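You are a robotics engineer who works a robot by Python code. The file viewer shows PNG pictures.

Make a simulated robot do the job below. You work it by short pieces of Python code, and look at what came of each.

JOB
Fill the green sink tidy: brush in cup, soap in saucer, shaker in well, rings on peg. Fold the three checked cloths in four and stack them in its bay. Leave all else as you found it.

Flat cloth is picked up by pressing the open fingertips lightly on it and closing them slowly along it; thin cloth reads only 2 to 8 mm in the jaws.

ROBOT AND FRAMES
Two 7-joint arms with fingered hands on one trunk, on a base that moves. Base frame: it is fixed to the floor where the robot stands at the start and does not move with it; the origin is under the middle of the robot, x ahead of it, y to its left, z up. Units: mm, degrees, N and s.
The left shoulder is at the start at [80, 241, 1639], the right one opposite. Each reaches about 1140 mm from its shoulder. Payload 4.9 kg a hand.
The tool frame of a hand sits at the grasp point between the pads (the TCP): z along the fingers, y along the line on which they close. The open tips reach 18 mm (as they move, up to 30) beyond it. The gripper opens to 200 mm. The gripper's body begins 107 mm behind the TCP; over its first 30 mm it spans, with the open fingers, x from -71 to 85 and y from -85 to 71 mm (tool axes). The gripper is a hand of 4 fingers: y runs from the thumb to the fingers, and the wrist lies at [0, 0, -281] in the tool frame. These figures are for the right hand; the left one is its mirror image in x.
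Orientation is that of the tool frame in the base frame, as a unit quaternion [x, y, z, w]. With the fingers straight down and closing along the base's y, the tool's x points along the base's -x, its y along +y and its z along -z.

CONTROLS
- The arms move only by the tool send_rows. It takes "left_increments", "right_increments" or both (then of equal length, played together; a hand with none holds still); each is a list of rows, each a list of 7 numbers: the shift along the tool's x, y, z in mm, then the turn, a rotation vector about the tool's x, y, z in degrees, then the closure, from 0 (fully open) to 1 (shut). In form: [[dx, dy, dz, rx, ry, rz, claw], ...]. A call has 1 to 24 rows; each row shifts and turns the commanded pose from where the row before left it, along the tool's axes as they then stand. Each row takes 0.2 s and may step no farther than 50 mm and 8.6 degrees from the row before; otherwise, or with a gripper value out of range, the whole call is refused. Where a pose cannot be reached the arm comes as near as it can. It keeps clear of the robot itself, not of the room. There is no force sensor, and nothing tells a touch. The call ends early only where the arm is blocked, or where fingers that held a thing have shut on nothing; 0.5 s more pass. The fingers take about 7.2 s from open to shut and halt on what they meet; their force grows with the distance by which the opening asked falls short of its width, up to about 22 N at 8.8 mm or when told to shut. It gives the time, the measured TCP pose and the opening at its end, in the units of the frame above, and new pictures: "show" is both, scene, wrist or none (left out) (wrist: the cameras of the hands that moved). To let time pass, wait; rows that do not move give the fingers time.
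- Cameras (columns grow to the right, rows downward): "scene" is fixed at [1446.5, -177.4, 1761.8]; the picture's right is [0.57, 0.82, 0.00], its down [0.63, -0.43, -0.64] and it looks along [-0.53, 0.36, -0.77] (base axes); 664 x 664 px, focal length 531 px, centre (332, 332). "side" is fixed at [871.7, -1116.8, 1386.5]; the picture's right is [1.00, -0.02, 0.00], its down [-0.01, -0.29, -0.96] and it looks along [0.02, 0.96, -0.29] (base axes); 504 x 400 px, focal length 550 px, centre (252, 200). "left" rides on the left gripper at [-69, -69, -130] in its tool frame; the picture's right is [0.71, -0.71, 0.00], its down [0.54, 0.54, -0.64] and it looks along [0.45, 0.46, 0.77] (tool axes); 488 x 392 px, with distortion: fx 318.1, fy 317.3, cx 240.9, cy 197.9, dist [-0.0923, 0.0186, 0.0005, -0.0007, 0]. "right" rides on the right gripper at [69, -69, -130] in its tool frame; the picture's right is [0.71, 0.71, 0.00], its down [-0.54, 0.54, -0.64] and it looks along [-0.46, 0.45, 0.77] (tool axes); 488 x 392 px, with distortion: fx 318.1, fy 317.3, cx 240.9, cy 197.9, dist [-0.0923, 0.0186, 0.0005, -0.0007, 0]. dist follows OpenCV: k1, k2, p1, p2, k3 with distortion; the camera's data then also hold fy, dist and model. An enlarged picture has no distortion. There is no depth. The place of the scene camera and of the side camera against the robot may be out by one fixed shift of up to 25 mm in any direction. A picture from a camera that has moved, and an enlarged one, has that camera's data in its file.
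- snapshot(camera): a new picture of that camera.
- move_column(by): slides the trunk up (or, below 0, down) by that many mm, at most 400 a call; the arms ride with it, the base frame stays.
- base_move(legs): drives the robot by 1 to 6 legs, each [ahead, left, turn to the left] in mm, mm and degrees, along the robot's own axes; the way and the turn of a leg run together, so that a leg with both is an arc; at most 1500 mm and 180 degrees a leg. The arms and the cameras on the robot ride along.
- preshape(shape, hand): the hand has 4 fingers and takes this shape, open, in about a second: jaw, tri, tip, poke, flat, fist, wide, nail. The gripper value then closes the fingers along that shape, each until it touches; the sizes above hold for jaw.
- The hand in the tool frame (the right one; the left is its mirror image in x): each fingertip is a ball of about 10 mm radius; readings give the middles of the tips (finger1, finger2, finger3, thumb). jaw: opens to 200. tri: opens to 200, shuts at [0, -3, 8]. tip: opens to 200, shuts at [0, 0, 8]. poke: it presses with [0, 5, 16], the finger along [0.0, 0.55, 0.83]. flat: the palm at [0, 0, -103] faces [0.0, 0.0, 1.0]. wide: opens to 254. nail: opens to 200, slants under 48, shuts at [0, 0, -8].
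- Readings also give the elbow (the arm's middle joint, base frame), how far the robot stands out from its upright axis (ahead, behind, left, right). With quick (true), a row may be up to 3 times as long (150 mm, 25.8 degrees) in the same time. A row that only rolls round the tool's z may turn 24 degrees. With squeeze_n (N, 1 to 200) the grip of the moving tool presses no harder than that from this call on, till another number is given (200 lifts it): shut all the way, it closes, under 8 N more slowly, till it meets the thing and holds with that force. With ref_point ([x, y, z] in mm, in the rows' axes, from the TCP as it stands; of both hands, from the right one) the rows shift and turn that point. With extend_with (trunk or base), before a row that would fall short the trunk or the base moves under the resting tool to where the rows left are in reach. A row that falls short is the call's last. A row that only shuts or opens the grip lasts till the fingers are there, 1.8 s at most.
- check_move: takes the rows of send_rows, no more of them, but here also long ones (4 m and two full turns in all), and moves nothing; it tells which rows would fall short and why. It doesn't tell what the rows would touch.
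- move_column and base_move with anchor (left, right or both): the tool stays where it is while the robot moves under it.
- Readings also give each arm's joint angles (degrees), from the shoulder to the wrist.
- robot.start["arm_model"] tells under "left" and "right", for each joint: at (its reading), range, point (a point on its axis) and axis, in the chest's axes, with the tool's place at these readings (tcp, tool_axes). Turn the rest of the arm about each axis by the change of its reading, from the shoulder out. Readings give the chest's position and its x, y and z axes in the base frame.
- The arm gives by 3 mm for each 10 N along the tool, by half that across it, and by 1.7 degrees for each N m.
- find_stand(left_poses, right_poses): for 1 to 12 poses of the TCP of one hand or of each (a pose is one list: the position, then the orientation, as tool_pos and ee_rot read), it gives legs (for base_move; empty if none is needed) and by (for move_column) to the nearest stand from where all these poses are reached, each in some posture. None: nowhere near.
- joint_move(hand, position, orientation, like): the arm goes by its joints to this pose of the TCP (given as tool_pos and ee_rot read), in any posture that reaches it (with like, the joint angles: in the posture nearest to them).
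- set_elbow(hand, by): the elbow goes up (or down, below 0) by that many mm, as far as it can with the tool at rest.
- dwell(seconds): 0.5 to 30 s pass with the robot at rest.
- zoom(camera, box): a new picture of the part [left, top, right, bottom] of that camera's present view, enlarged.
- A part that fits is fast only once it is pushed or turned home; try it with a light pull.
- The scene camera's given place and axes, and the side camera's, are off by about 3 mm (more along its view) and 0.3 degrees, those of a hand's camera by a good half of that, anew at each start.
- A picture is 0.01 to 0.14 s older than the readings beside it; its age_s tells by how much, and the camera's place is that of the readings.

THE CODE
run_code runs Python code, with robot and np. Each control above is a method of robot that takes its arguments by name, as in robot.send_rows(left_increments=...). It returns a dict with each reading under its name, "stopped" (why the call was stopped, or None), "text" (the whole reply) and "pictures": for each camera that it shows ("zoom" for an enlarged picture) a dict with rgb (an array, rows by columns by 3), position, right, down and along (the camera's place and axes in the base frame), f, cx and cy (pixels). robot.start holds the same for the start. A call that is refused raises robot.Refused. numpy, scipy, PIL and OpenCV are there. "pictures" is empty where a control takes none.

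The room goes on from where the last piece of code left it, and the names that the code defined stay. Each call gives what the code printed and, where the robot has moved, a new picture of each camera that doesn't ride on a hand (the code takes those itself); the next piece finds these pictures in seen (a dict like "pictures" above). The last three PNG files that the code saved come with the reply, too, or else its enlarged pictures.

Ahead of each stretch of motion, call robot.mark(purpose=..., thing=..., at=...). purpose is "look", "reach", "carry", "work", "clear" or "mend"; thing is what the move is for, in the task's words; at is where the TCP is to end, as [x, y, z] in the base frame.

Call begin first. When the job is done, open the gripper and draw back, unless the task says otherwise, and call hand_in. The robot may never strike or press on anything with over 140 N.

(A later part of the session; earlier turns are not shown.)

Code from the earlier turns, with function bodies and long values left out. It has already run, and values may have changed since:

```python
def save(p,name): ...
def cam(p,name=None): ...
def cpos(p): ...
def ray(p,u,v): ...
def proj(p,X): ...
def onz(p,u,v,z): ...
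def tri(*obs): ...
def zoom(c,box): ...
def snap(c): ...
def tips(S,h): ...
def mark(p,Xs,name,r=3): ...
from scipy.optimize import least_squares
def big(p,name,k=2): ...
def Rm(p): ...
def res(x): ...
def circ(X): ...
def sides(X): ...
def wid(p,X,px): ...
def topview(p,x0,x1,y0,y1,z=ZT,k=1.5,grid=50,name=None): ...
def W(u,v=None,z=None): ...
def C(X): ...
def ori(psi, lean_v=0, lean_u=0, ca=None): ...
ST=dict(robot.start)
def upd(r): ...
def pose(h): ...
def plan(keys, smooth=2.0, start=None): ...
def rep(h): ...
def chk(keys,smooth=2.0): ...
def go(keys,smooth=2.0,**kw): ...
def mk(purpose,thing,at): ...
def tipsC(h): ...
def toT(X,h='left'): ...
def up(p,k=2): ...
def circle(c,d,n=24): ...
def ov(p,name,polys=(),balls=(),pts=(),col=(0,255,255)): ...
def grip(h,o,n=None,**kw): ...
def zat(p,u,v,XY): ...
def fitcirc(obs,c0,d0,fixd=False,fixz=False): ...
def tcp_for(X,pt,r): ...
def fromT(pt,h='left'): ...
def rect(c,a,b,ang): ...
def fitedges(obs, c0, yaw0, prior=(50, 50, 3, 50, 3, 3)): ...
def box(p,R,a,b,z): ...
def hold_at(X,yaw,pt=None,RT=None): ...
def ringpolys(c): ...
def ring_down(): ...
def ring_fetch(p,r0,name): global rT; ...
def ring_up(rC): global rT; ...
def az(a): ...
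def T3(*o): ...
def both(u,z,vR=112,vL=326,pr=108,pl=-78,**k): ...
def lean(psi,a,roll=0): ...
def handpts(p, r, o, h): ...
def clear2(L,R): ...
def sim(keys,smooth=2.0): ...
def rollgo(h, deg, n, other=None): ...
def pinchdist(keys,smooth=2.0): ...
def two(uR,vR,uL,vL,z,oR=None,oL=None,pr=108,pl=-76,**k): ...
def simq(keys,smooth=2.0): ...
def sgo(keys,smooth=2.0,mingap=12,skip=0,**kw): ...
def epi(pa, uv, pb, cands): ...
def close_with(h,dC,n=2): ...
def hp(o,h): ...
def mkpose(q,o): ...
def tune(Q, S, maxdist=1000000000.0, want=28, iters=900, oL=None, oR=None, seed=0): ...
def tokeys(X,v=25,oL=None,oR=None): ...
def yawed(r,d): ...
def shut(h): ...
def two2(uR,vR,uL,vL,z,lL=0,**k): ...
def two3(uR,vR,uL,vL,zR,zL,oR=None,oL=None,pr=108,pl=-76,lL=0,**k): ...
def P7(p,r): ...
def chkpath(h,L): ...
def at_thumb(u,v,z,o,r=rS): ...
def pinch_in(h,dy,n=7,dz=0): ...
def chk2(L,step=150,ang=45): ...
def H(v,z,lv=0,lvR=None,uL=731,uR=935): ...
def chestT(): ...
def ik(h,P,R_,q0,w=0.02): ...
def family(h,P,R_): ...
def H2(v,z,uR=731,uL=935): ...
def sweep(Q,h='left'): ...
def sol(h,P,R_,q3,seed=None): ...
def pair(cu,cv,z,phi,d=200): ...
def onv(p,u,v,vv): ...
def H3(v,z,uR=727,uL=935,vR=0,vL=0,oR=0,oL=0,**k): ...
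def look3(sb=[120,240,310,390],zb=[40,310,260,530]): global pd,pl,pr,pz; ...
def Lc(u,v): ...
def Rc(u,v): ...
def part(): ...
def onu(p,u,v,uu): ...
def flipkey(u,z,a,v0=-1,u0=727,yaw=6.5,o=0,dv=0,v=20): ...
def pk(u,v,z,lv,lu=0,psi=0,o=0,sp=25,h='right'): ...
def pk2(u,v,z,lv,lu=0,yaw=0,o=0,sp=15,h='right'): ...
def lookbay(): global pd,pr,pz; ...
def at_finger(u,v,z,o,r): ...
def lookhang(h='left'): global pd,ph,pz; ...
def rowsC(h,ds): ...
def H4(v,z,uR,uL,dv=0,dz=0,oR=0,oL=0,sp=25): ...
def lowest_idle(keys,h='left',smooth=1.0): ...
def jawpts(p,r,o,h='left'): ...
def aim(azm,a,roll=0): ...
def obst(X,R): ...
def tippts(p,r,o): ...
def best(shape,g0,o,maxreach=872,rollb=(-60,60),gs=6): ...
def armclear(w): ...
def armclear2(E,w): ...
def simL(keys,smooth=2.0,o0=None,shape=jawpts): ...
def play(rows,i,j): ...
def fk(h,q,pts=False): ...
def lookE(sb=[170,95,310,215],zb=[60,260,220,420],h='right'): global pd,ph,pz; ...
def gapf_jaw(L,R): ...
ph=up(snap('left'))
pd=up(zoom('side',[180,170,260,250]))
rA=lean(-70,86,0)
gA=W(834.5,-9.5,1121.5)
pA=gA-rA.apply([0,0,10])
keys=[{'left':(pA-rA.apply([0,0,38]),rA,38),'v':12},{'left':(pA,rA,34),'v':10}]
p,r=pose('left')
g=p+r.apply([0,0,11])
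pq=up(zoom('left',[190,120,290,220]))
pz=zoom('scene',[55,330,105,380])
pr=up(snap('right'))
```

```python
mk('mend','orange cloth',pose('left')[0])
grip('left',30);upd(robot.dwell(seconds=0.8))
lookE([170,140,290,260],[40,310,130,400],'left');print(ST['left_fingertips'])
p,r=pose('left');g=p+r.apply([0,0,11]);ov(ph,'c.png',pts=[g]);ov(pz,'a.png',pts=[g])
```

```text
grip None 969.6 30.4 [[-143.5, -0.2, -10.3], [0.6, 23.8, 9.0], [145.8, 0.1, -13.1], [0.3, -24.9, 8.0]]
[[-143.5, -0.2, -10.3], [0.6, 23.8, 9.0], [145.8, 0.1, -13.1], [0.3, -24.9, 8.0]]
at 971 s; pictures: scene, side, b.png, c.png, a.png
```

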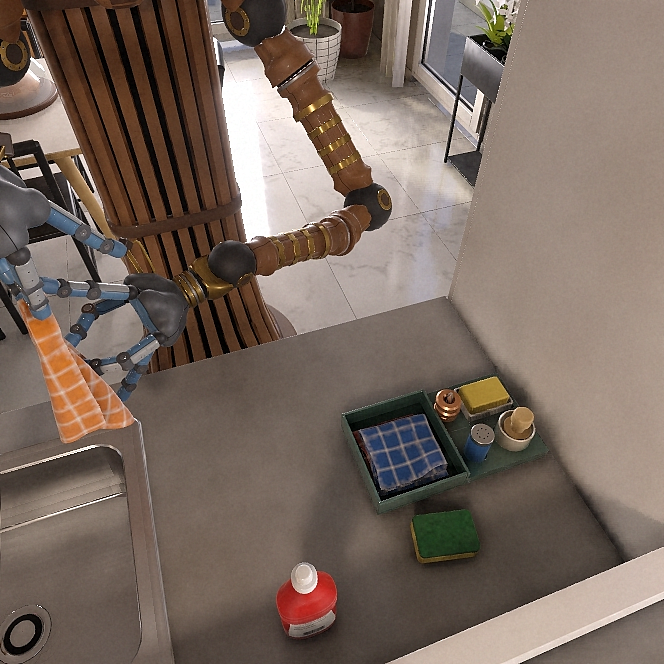

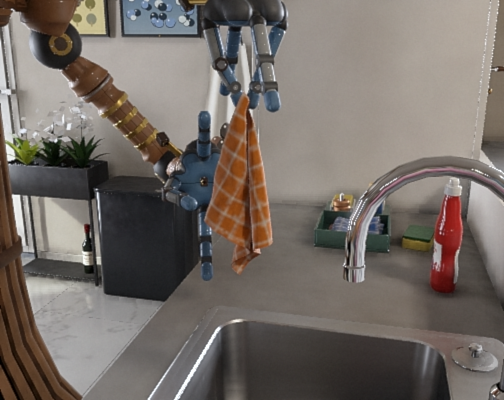

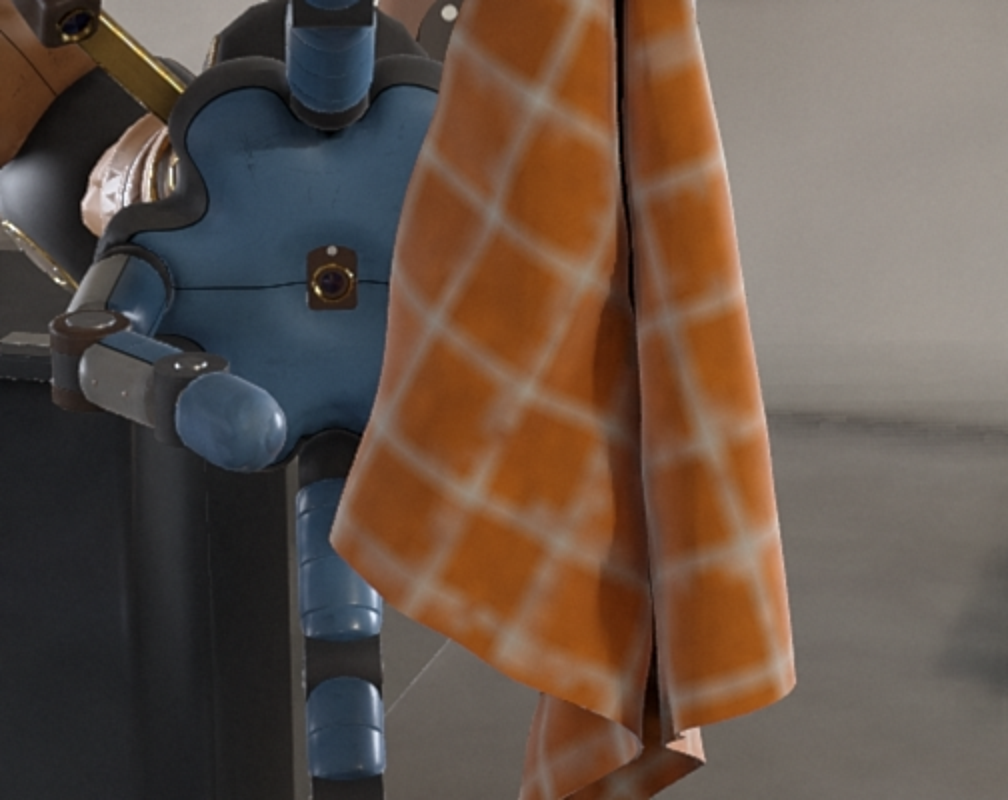

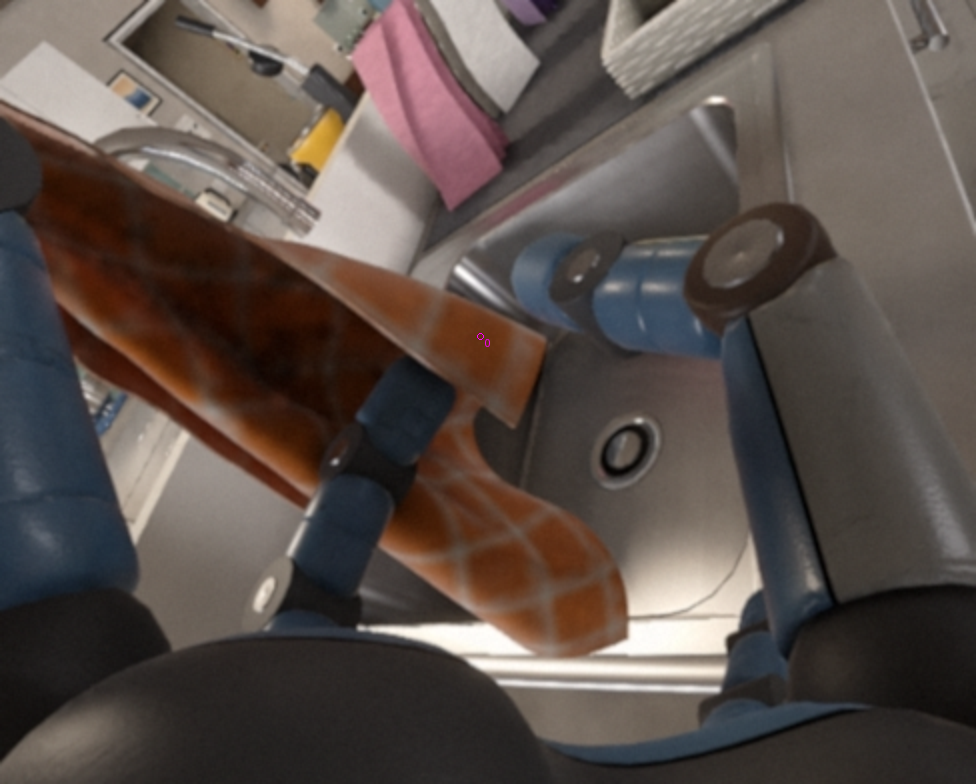

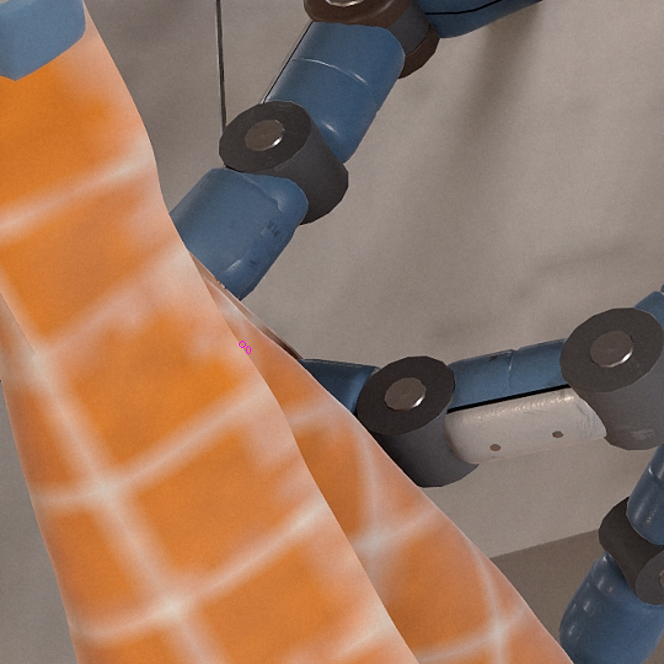

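```python
B1=T3((pd,330,540),(ph,547,340));print(onu(ph,515,427,B1[0]+1),onu(ph,410,350,B1[0]+6))
rA=lean(-75,86,-6);gA=W(B1[0]+4.5,B1[1]+13,B1[2]+19);pA=gA-rA.apply([0,0,10]);print(C(gA))
keys=[{'left':(pA,rA,30),'v':5,'w':3}]
mk('mend','orange cloth',pA)
sgo(keys,smooth=1.0)
ph=up(snap('left'));p,r=pose('left');g=p+r.apply([0,0,11]);ov(ph,'c.png',pts=[g])
```

```text
[ 835.88  -26.09 1097.76] [0.3, 0.3]
[ 836.88    6.9  1102.08] [ 841.88    2.13 1137.27]
[ 840.38  -13.09 1116.76]
gap [40, 37, 33, 31] lowest [ 963. 1287.]
rows 4 t 972.2
left tcp [ 837.97   -3.54 1117.6 ] zaxis [ 14.7 -74.8] psi -74.9 w 30.4 elbow [ 563.85  627.31 1074.  ] q [39.2, 47.9, -91.3, 110.3, 82.1, -19.3, 63.9]
at 972 s; pictures: scene, side, c.png
```

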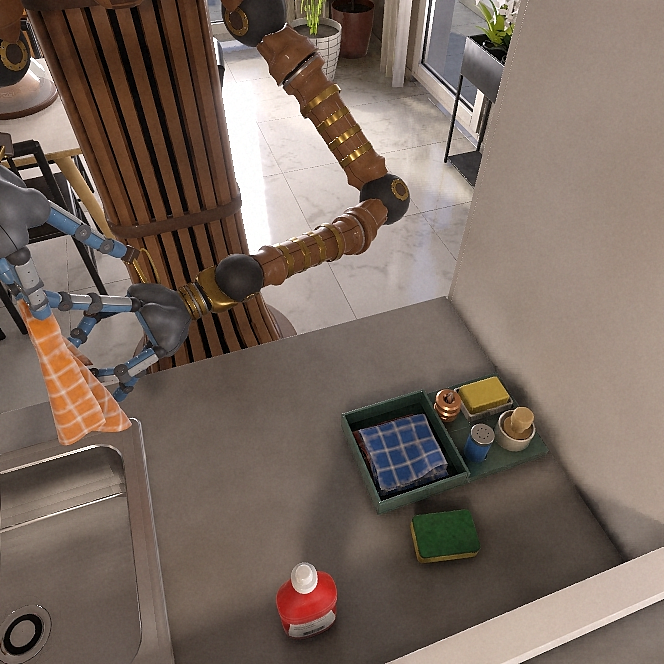

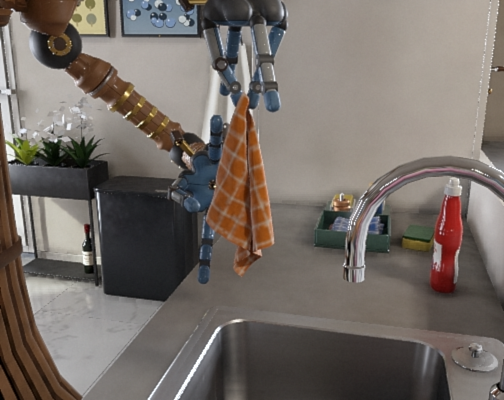

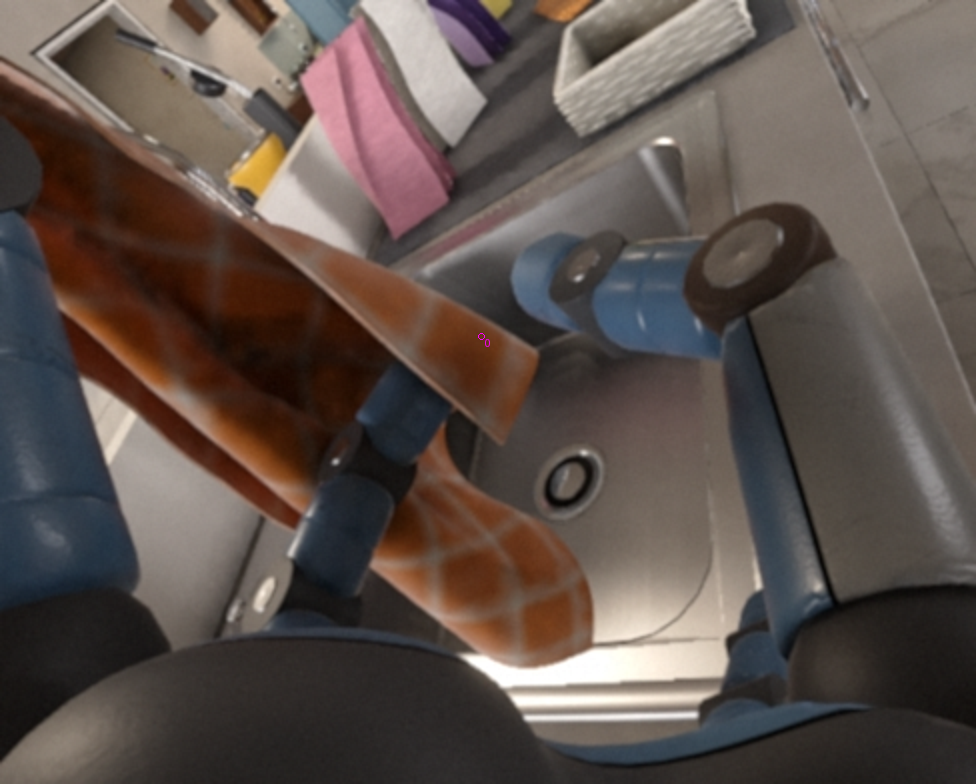

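```python
shut('left');lookE([170,140,290,260],[40,310,130,400],'left')
```

```text
shut None 974.8 0.0 [[-131.7, 0.5, -1.7], [-3.3, 3.7, 10.3], [133.8, -0.1, -3.2], [0.4, -9.9, 11.7]]
at 975 s; pictures: scene, side, a.png, b.png, c.png
```

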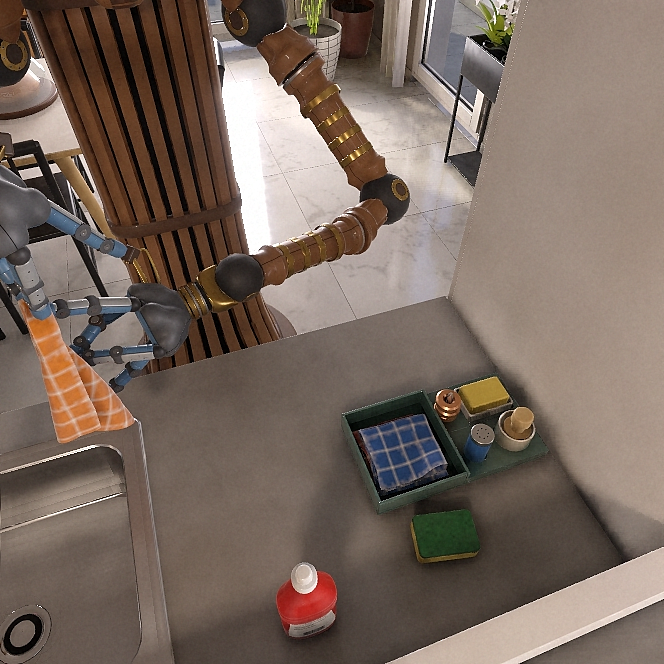

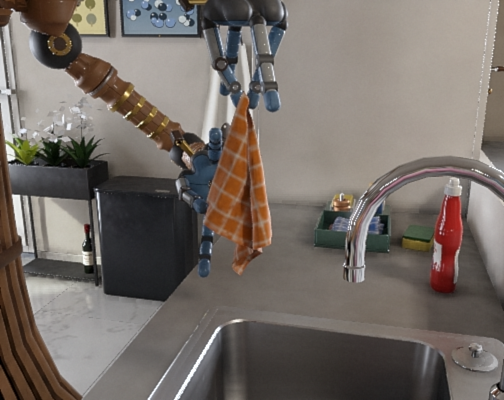

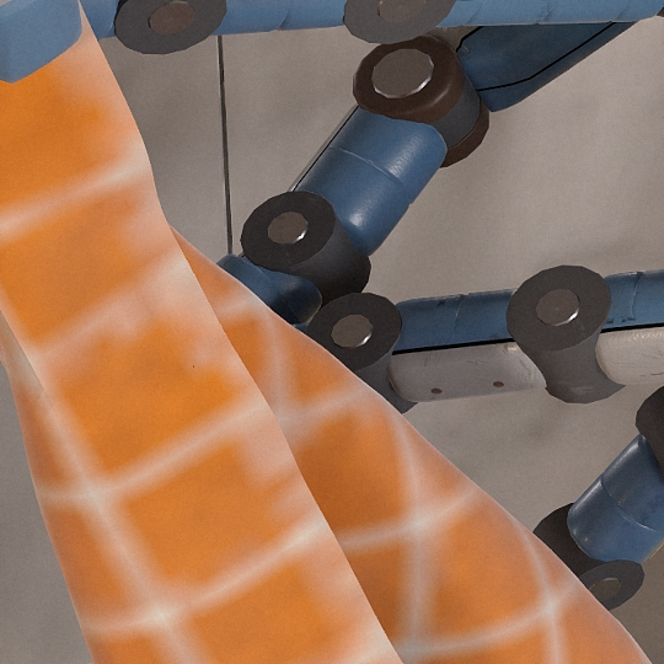

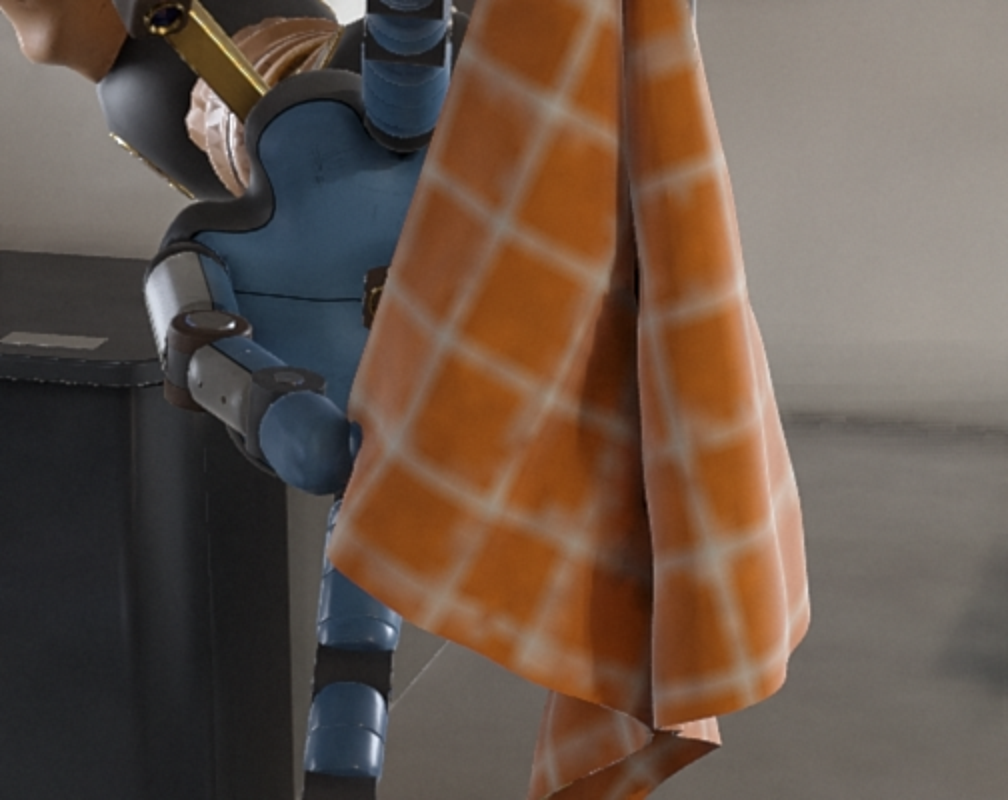

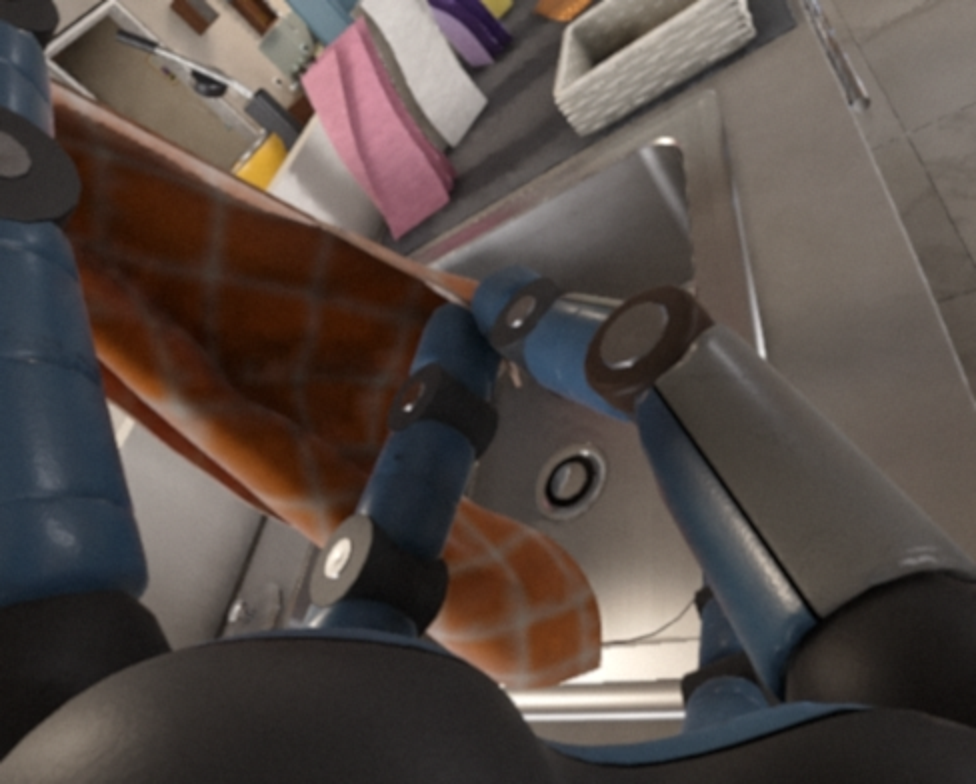

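```python
def follow(h,L,q=None,step=12):
    q=np.array(ST[h+'_joint angles'] if q is None else q,float);out=[]
    for P,R_ in L:
        def f(x):
            p,r,pts=fk(h,x,True);zt=(pts[1][2]+pts[5][2])/2+20
            return np.r_[p-P,300*(r*R_.inv()).as_rotvec(),0.02*(x-q),0.05*(pts[3][2]-zt)]
        q=least_squares(f,q).x;out.append(np.round(q).astype(int).tolist())
    return out
LL=[(W(800,0,1150),lean(-60,50)),(W(750,0,1190),lean(-40,10)),(W(735,-45,1188),ori(-25)),(W(735,60,1090),ori(-25)),(W(735,176,1006),ori(-25)),(W(730,-15,940),ori(-25))]
RR=[(W(920,0,1280),ori(-100)),(W(940,-20,1220),ori(-150)),(W(935,-45,1188),ori(-190)),(W(935,60,1090),ori(-190)),(W(935,176,1006),ori(-190)),(W(930,-15,940),ori(-190))]
for q in follow('left',LL): print('L',q)
for q in follow('right',RR): print('R',q)
chk2([{'left':a,'right':b} for a,b in zip(LL,RR)])
```

```text
L [25, 90, -96, 123, 48, -48, 144]
L [5, 98, -85, 104, 90, -87, 148]
L [-5, 98, -87, 90, 98, -93, 159]
L [8, 92, -93, 105, 92, -87, 160]
L [23, 88, -100, 115, 83, -82, 157]
L [-3, 84, -103, 93, 83, -77, 160]
R [44, 104, -80, 93, 105, -99, 64]
R [45, 100, -85, 93, 100, -95, 111]
R [47, 98, -87, 95, 99, -93, 150]
R [37, 93, -93, 94, 92, -87, 159]
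R [24, 88, -99, 87, 88, -81, 165]
R [44, 84, -104, 93, 83, -77, 153]
[1, 3, 4, 5, 6, 8] every row is in reach
at 977 s; pictures: scene, side
```

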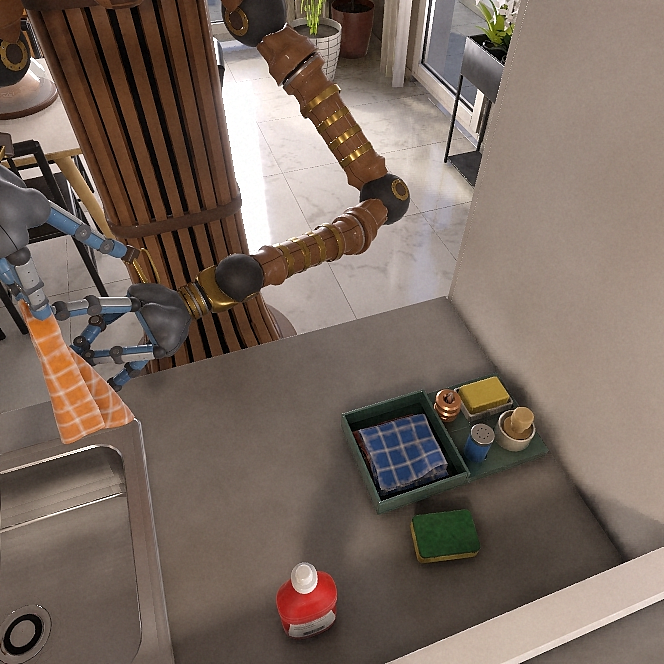

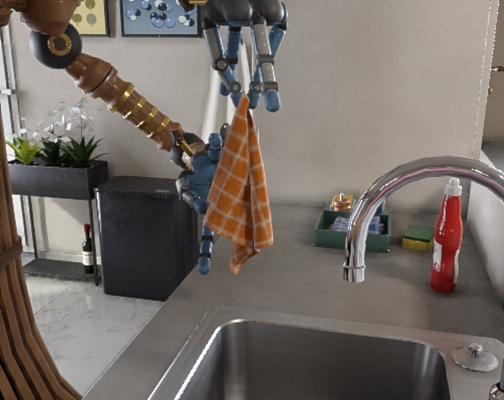

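```python
Q=[[803,0,1138,-66,70,-3, 908,0,1292,-88,0,0],[772,-10,1165,-48,42,0, 925,-15,1255,-135,0,0],[748,-30,1186,-32,12,0, 935,-35,1210,-175,0,0],[740,-45,1188,-22,0,0, 935,-45,1188,-193,0,0]]
S=[[12,15,12,8,8,6, 10,15,10,12,5,5],[12,18,15,10,10,8, 12,18,15,15,8,6],[8,15,12,8,8,5, 8,15,12,10,6,4],[0]*12]
X=tune(Q,S,maxdist=196,want=28,iters=700,oL=0,oR=0)
keys=tokeys(X,18,0,0)
for k in keys:k['w']=6.5
sim(keys);pinchdist(keys);chk2(keys)
```

```text
[ 27.   28.8 195. ]
[[ 800   -2 1144  -67   71   -3  911    3 1294  -91    1    2]
 [ 767  -21 1167  -56   43    8  939   14 1255 -143    0    2]
 [ 745  -34 1184  -37   11    2  935  -32 1205 -176    0    2]
 [ 740  -45 1188  -22    0    0  935  -45 1188 -193    0    0]]
gap [55, 56, 57, 59, 62, 66, 71, 74, 60, 47, 37, 31, 31, 35, 35, 31, 29, 30, 33, 35, 36, 36, 36, 35, 35] lowest [ 993. 1170.]
dist [187, 185, 182, 181, 180, 179, 179, 179, 179, 180, 182, 185, 187, 191, 191, 189, 188, 187, 187, 188, 190, 191, 193, 194, 195]
[1, 3, 4, 5] every row is in reach
at 977 s; pictures: scene, side
```

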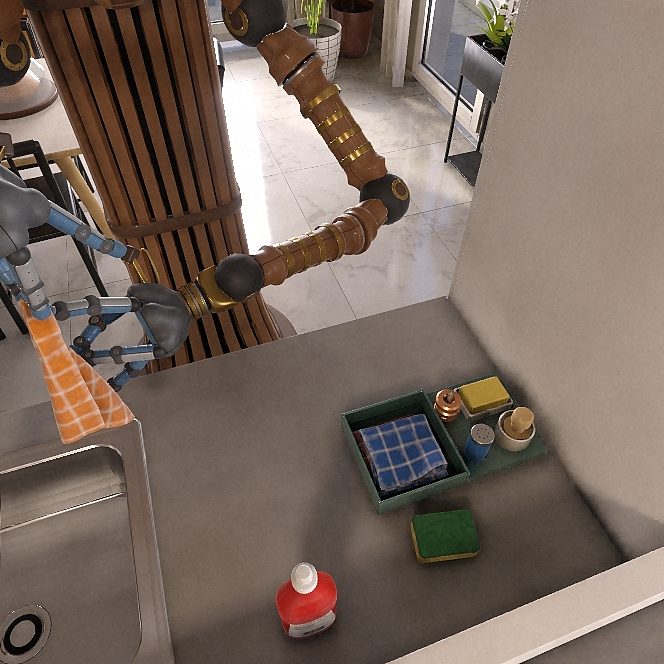

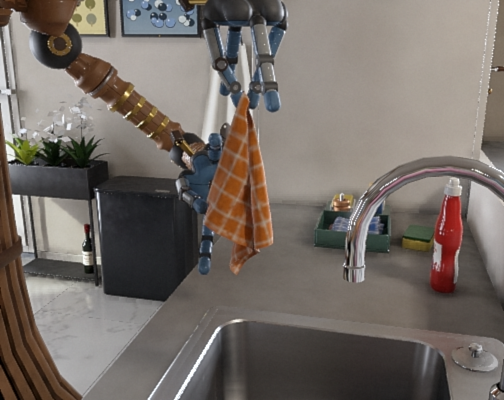

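```python
mk('work','orange cloth',keys[-1]['left'][0])
rowsS,_,_=plan(keys,2.0);play(rowsS,0,10)
lookE([130,80,330,300],[0,250,200,450],'left');print(ST['left_fingertips'])
```

```text
left tcp [ 784.87  -10.52 1153.1 ] zaxis [ 22.4 -49.7] psi -63.8 w 0.0 elbow [ 620.87  569.08 1103.  ] q [25.5, 51.3, -76.8, 127.0, 40.8, -66.4, 111.3]
right tcp [ 924.14    7.54 1276.5 ] zaxis [-0.2 -0.5] psi -116.0 w 0.0 elbow [ 640.9  -290.01 1532.  ] q [44.0, 110.3, -86.6, 94.0, 110.1, -92.4, 78.8]
None
[[-114.8, -0.4, 6.8], [-2.5, 3.0, 9.6], [115.1, -0.7, 6.2], [0.4, -9.9, 11.7]]
at 980 s; pictures: scene, side, a.png, b.png, c.png
```

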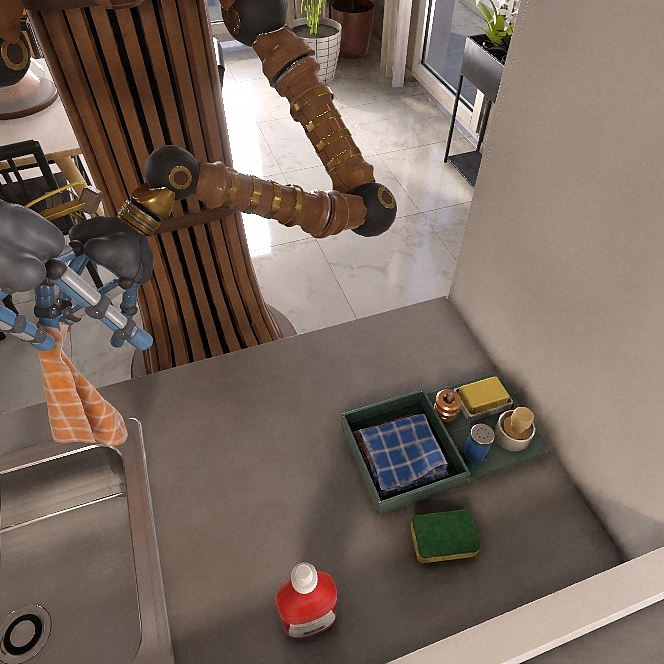

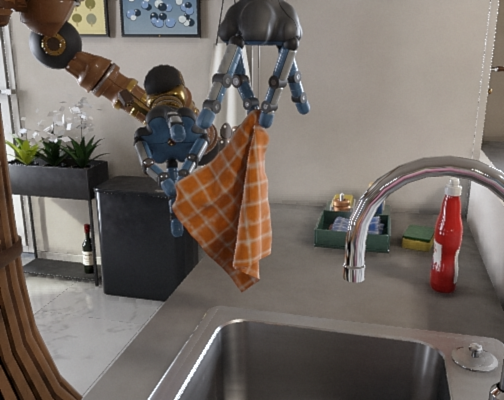

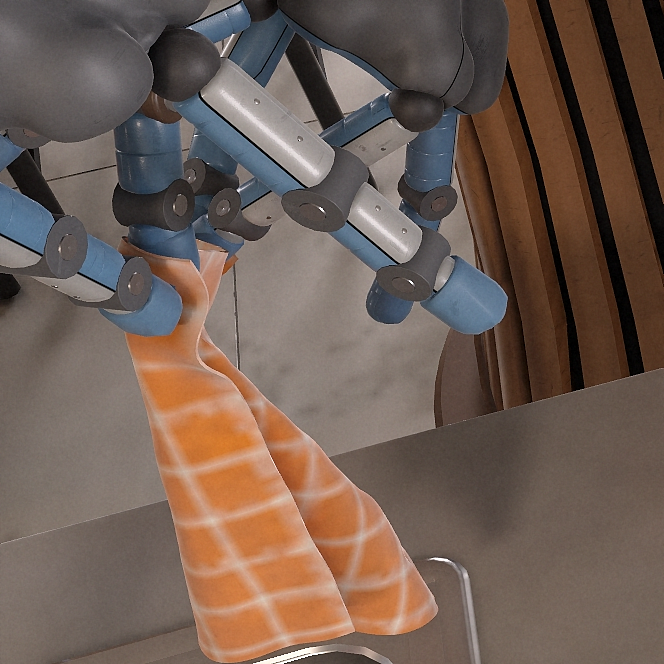

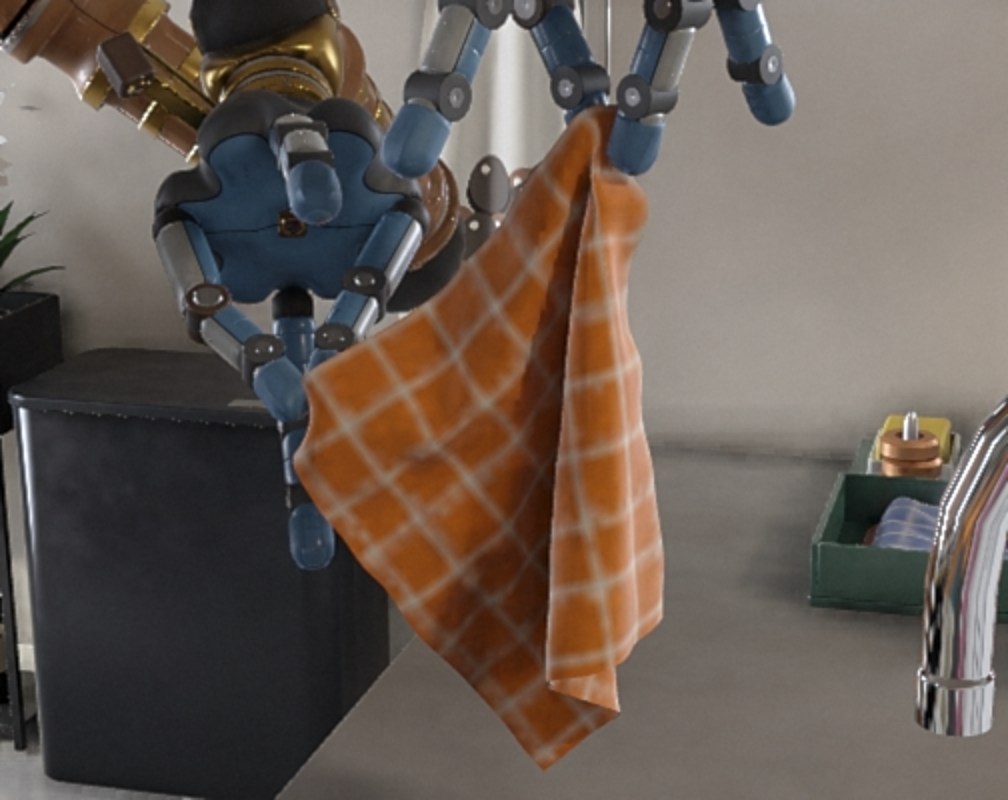

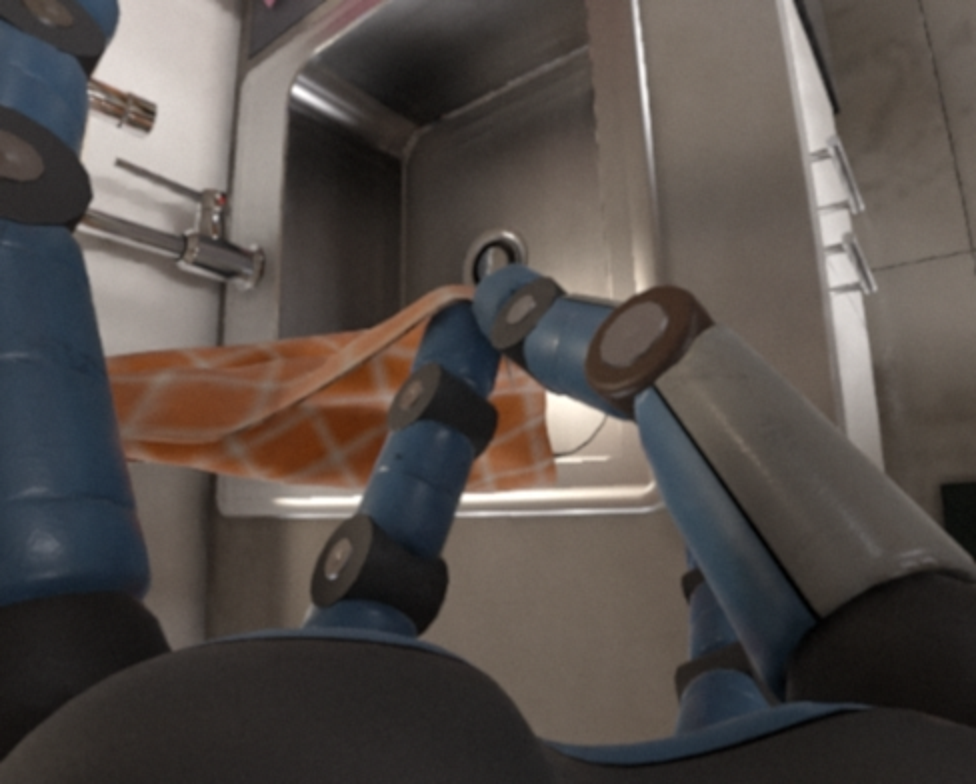

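```python
play(rowsS,10,len(rowsS['left']))
look3([100,150,330,342],[0,280,250,530]);print(ST['left_fingertips'],ST['right_fingertips'])
```

```text
left tcp [ 740.05  -44.17 1187.7 ] zaxis [ 0.2 -0.2] psi -22.1 w 0.0 elbow [ 730.22  369.59 1391.  ] q [-5.9, 91.1, -79.0, 91.0, 90.9, -100.6, 162.9]
right tcp [ 935.7   -44.13 1188.2 ] zaxis [0.2 0. ] psi 167.2 w 0.0 elbow [ 628.31 -320.3  1507.  ] q [48.1, 107.7, -94.9, 96.5, 106.7, -83.3, 151.4]
None
[[-114.8, -0.4, 6.8], [-2.5, 3.0, 9.6], [115.1, -0.7, 6.2], [0.4, -9.9, 11.7]] [[122.1, -0.1, 3.8], [0.5, 9.6, 11.3], [-126.6, -0.1, 1.5], [0.5, -7.8, 11.2]]
at 987 s; pictures: scene, side, a.png, b.png, c.png
```

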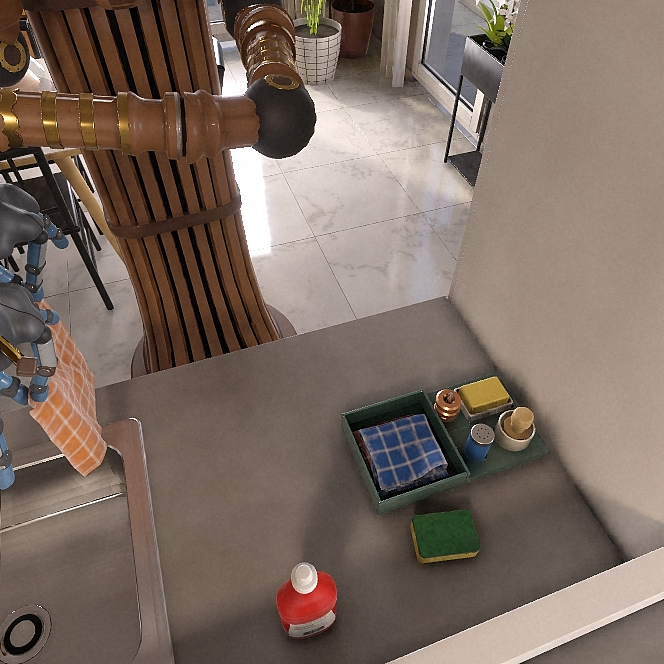

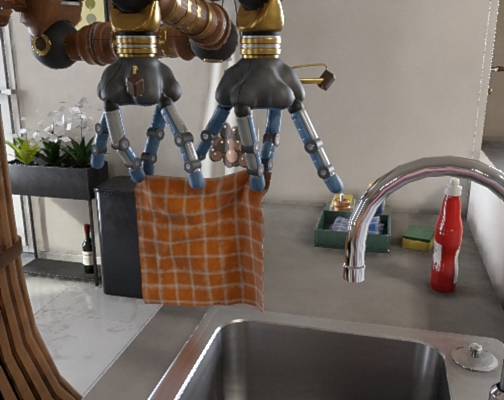

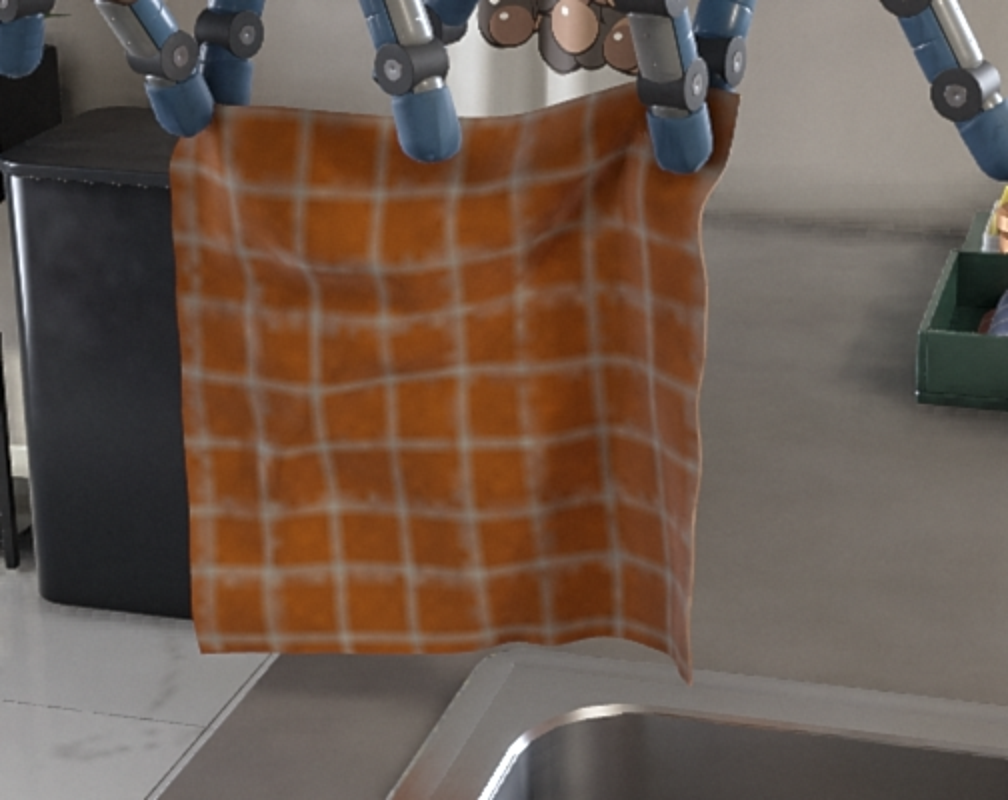

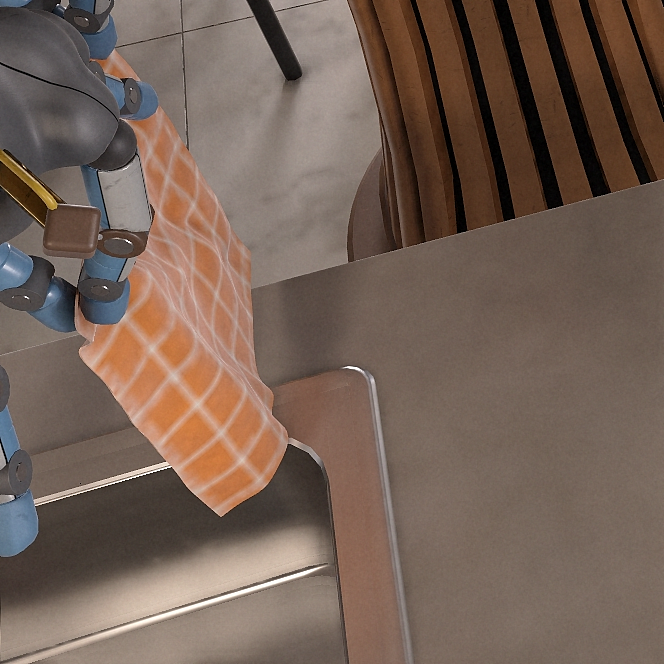

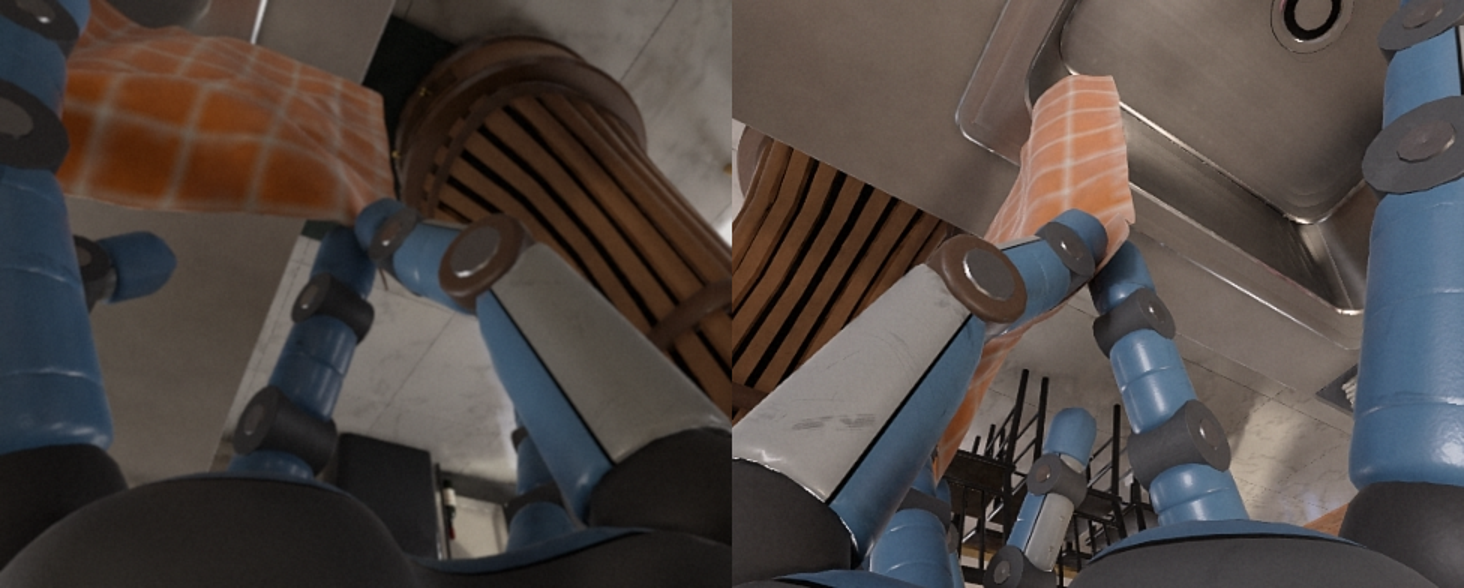

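```python
T3((pd,200,654),Lc(382,93));T3((pd,692,685),(pz,222,516));T3((pd,740,93),(pz,79,348))
for uv in[(345,653),(480,648),(615,637)]: epi(pd,uv,pz,[(251,258),(252,330),(258,380),(272,395),(273,415),(288,432),(285,460),(262,495)])
print(onv(pd,170,160,-45),onv(pd,230,107,-45),onv(pd,460,117,-45))
pq=up(zoom('left',[180,90,320,230]));save(pq,'c.png');pq2=up(zoom('side',[120,160,170,200]));save(pq2,'b.png')
```

```text
[719.32 -35.55 928.9 ] [0.3, 0.3]
[940.33 -56.07 954.96] [0.4, 0.4]
[ 959.49  -44.67 1188.66] [7.2, 7.2]
0.1 [785.88 -35.19 938.04] [251.86 320.07]
0.0 [844.21 -30.57 945.57] [260.41 382.59]
0.0 [898.49 -15.98 950.31] [286.86 442.62]
[ 723.63  -45.   1151.23] [ 750.49  -45.   1174.63] [ 845.11  -45.   1176.89]
at 988 s; pictures: c.png, b.png
```

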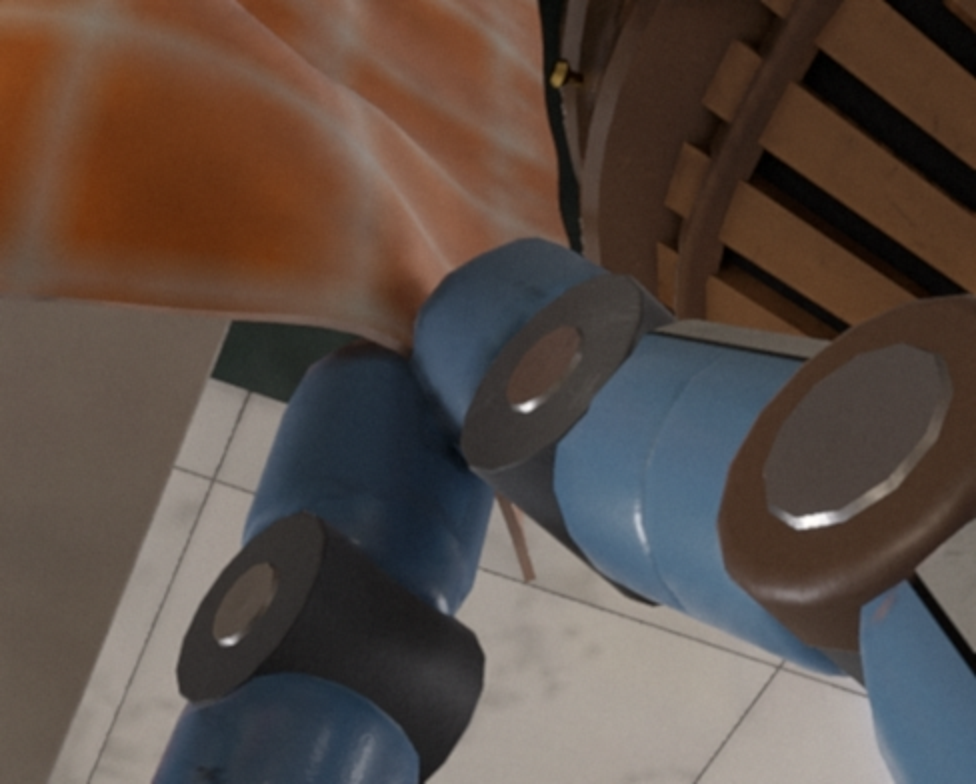

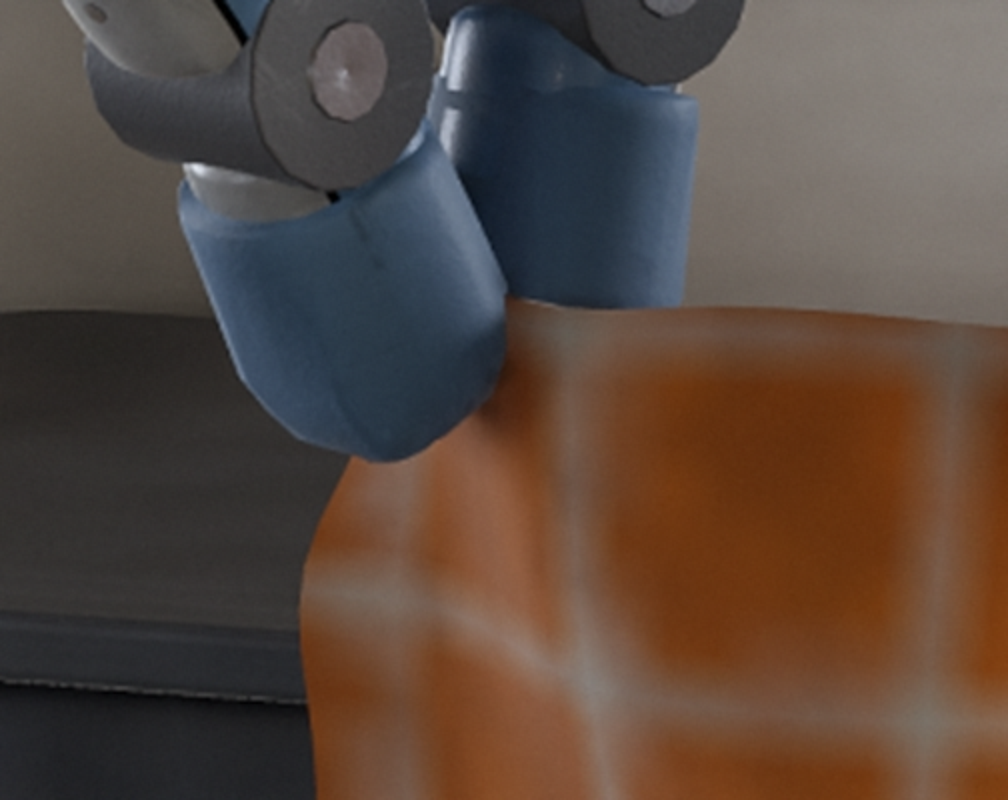

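```python
def H5(v,z,dv=0,dz=0,uL=730,uR=927,oL=0,oR=0,sp=20): return {'left':(W(uL,v+dv,z+dz),ori(-22),oL),'right':(W(uR,v-dv,z-dz),ori(-193),oR),'v':sp}
keys=[H5(-60,1168,0,9,sp=12),H5(-32,1146,2,9,sp=14),H5(20,1110,4,8,sp=18)]
chk2(keys+[H5(98,1052,7,5),H5(165,1005,10,2),H5(-16,941,-8,0)]);pinchdist(keys)
mk('work','orange cloth',keys[-1]['left'][0])
sgo(keys,smooth=1.2)
look3([100,190,330,372],[20,300,270,550])
```

```text
[1, 2, 3, 4, 5, 7] every row is in reach
dist [196, 196, 197, 198, 198, 198, 198, 198, 198, 198, 198, 198]
gap [35, 36, 36, 35, 34, 33, 32, 31, 30, 29, 29] lowest [1100. 1084.]
rows 11 t 990.8
left tcp [ 729.08   23.81 1118.1 ] zaxis [-0.3  0.1] psi -22.2 w 0.0 elbow [ 735.1   440.26 1350.  ] q [3.2, 86.4, -83.3, 102.4, 88.1, -97.2, 164.7]
right tcp [ 927.03   14.53 1101.7 ] zaxis [0.2 0. ] psi 166.8 w 0.0 elbow [ 662.8  -294.49 1463.  ] q [42.4, 102.6, -100.5, 98.9, 100.7, -77.9, 159.3]
at 991 s; pictures: scene, side, a.png, b.png, c.png
```

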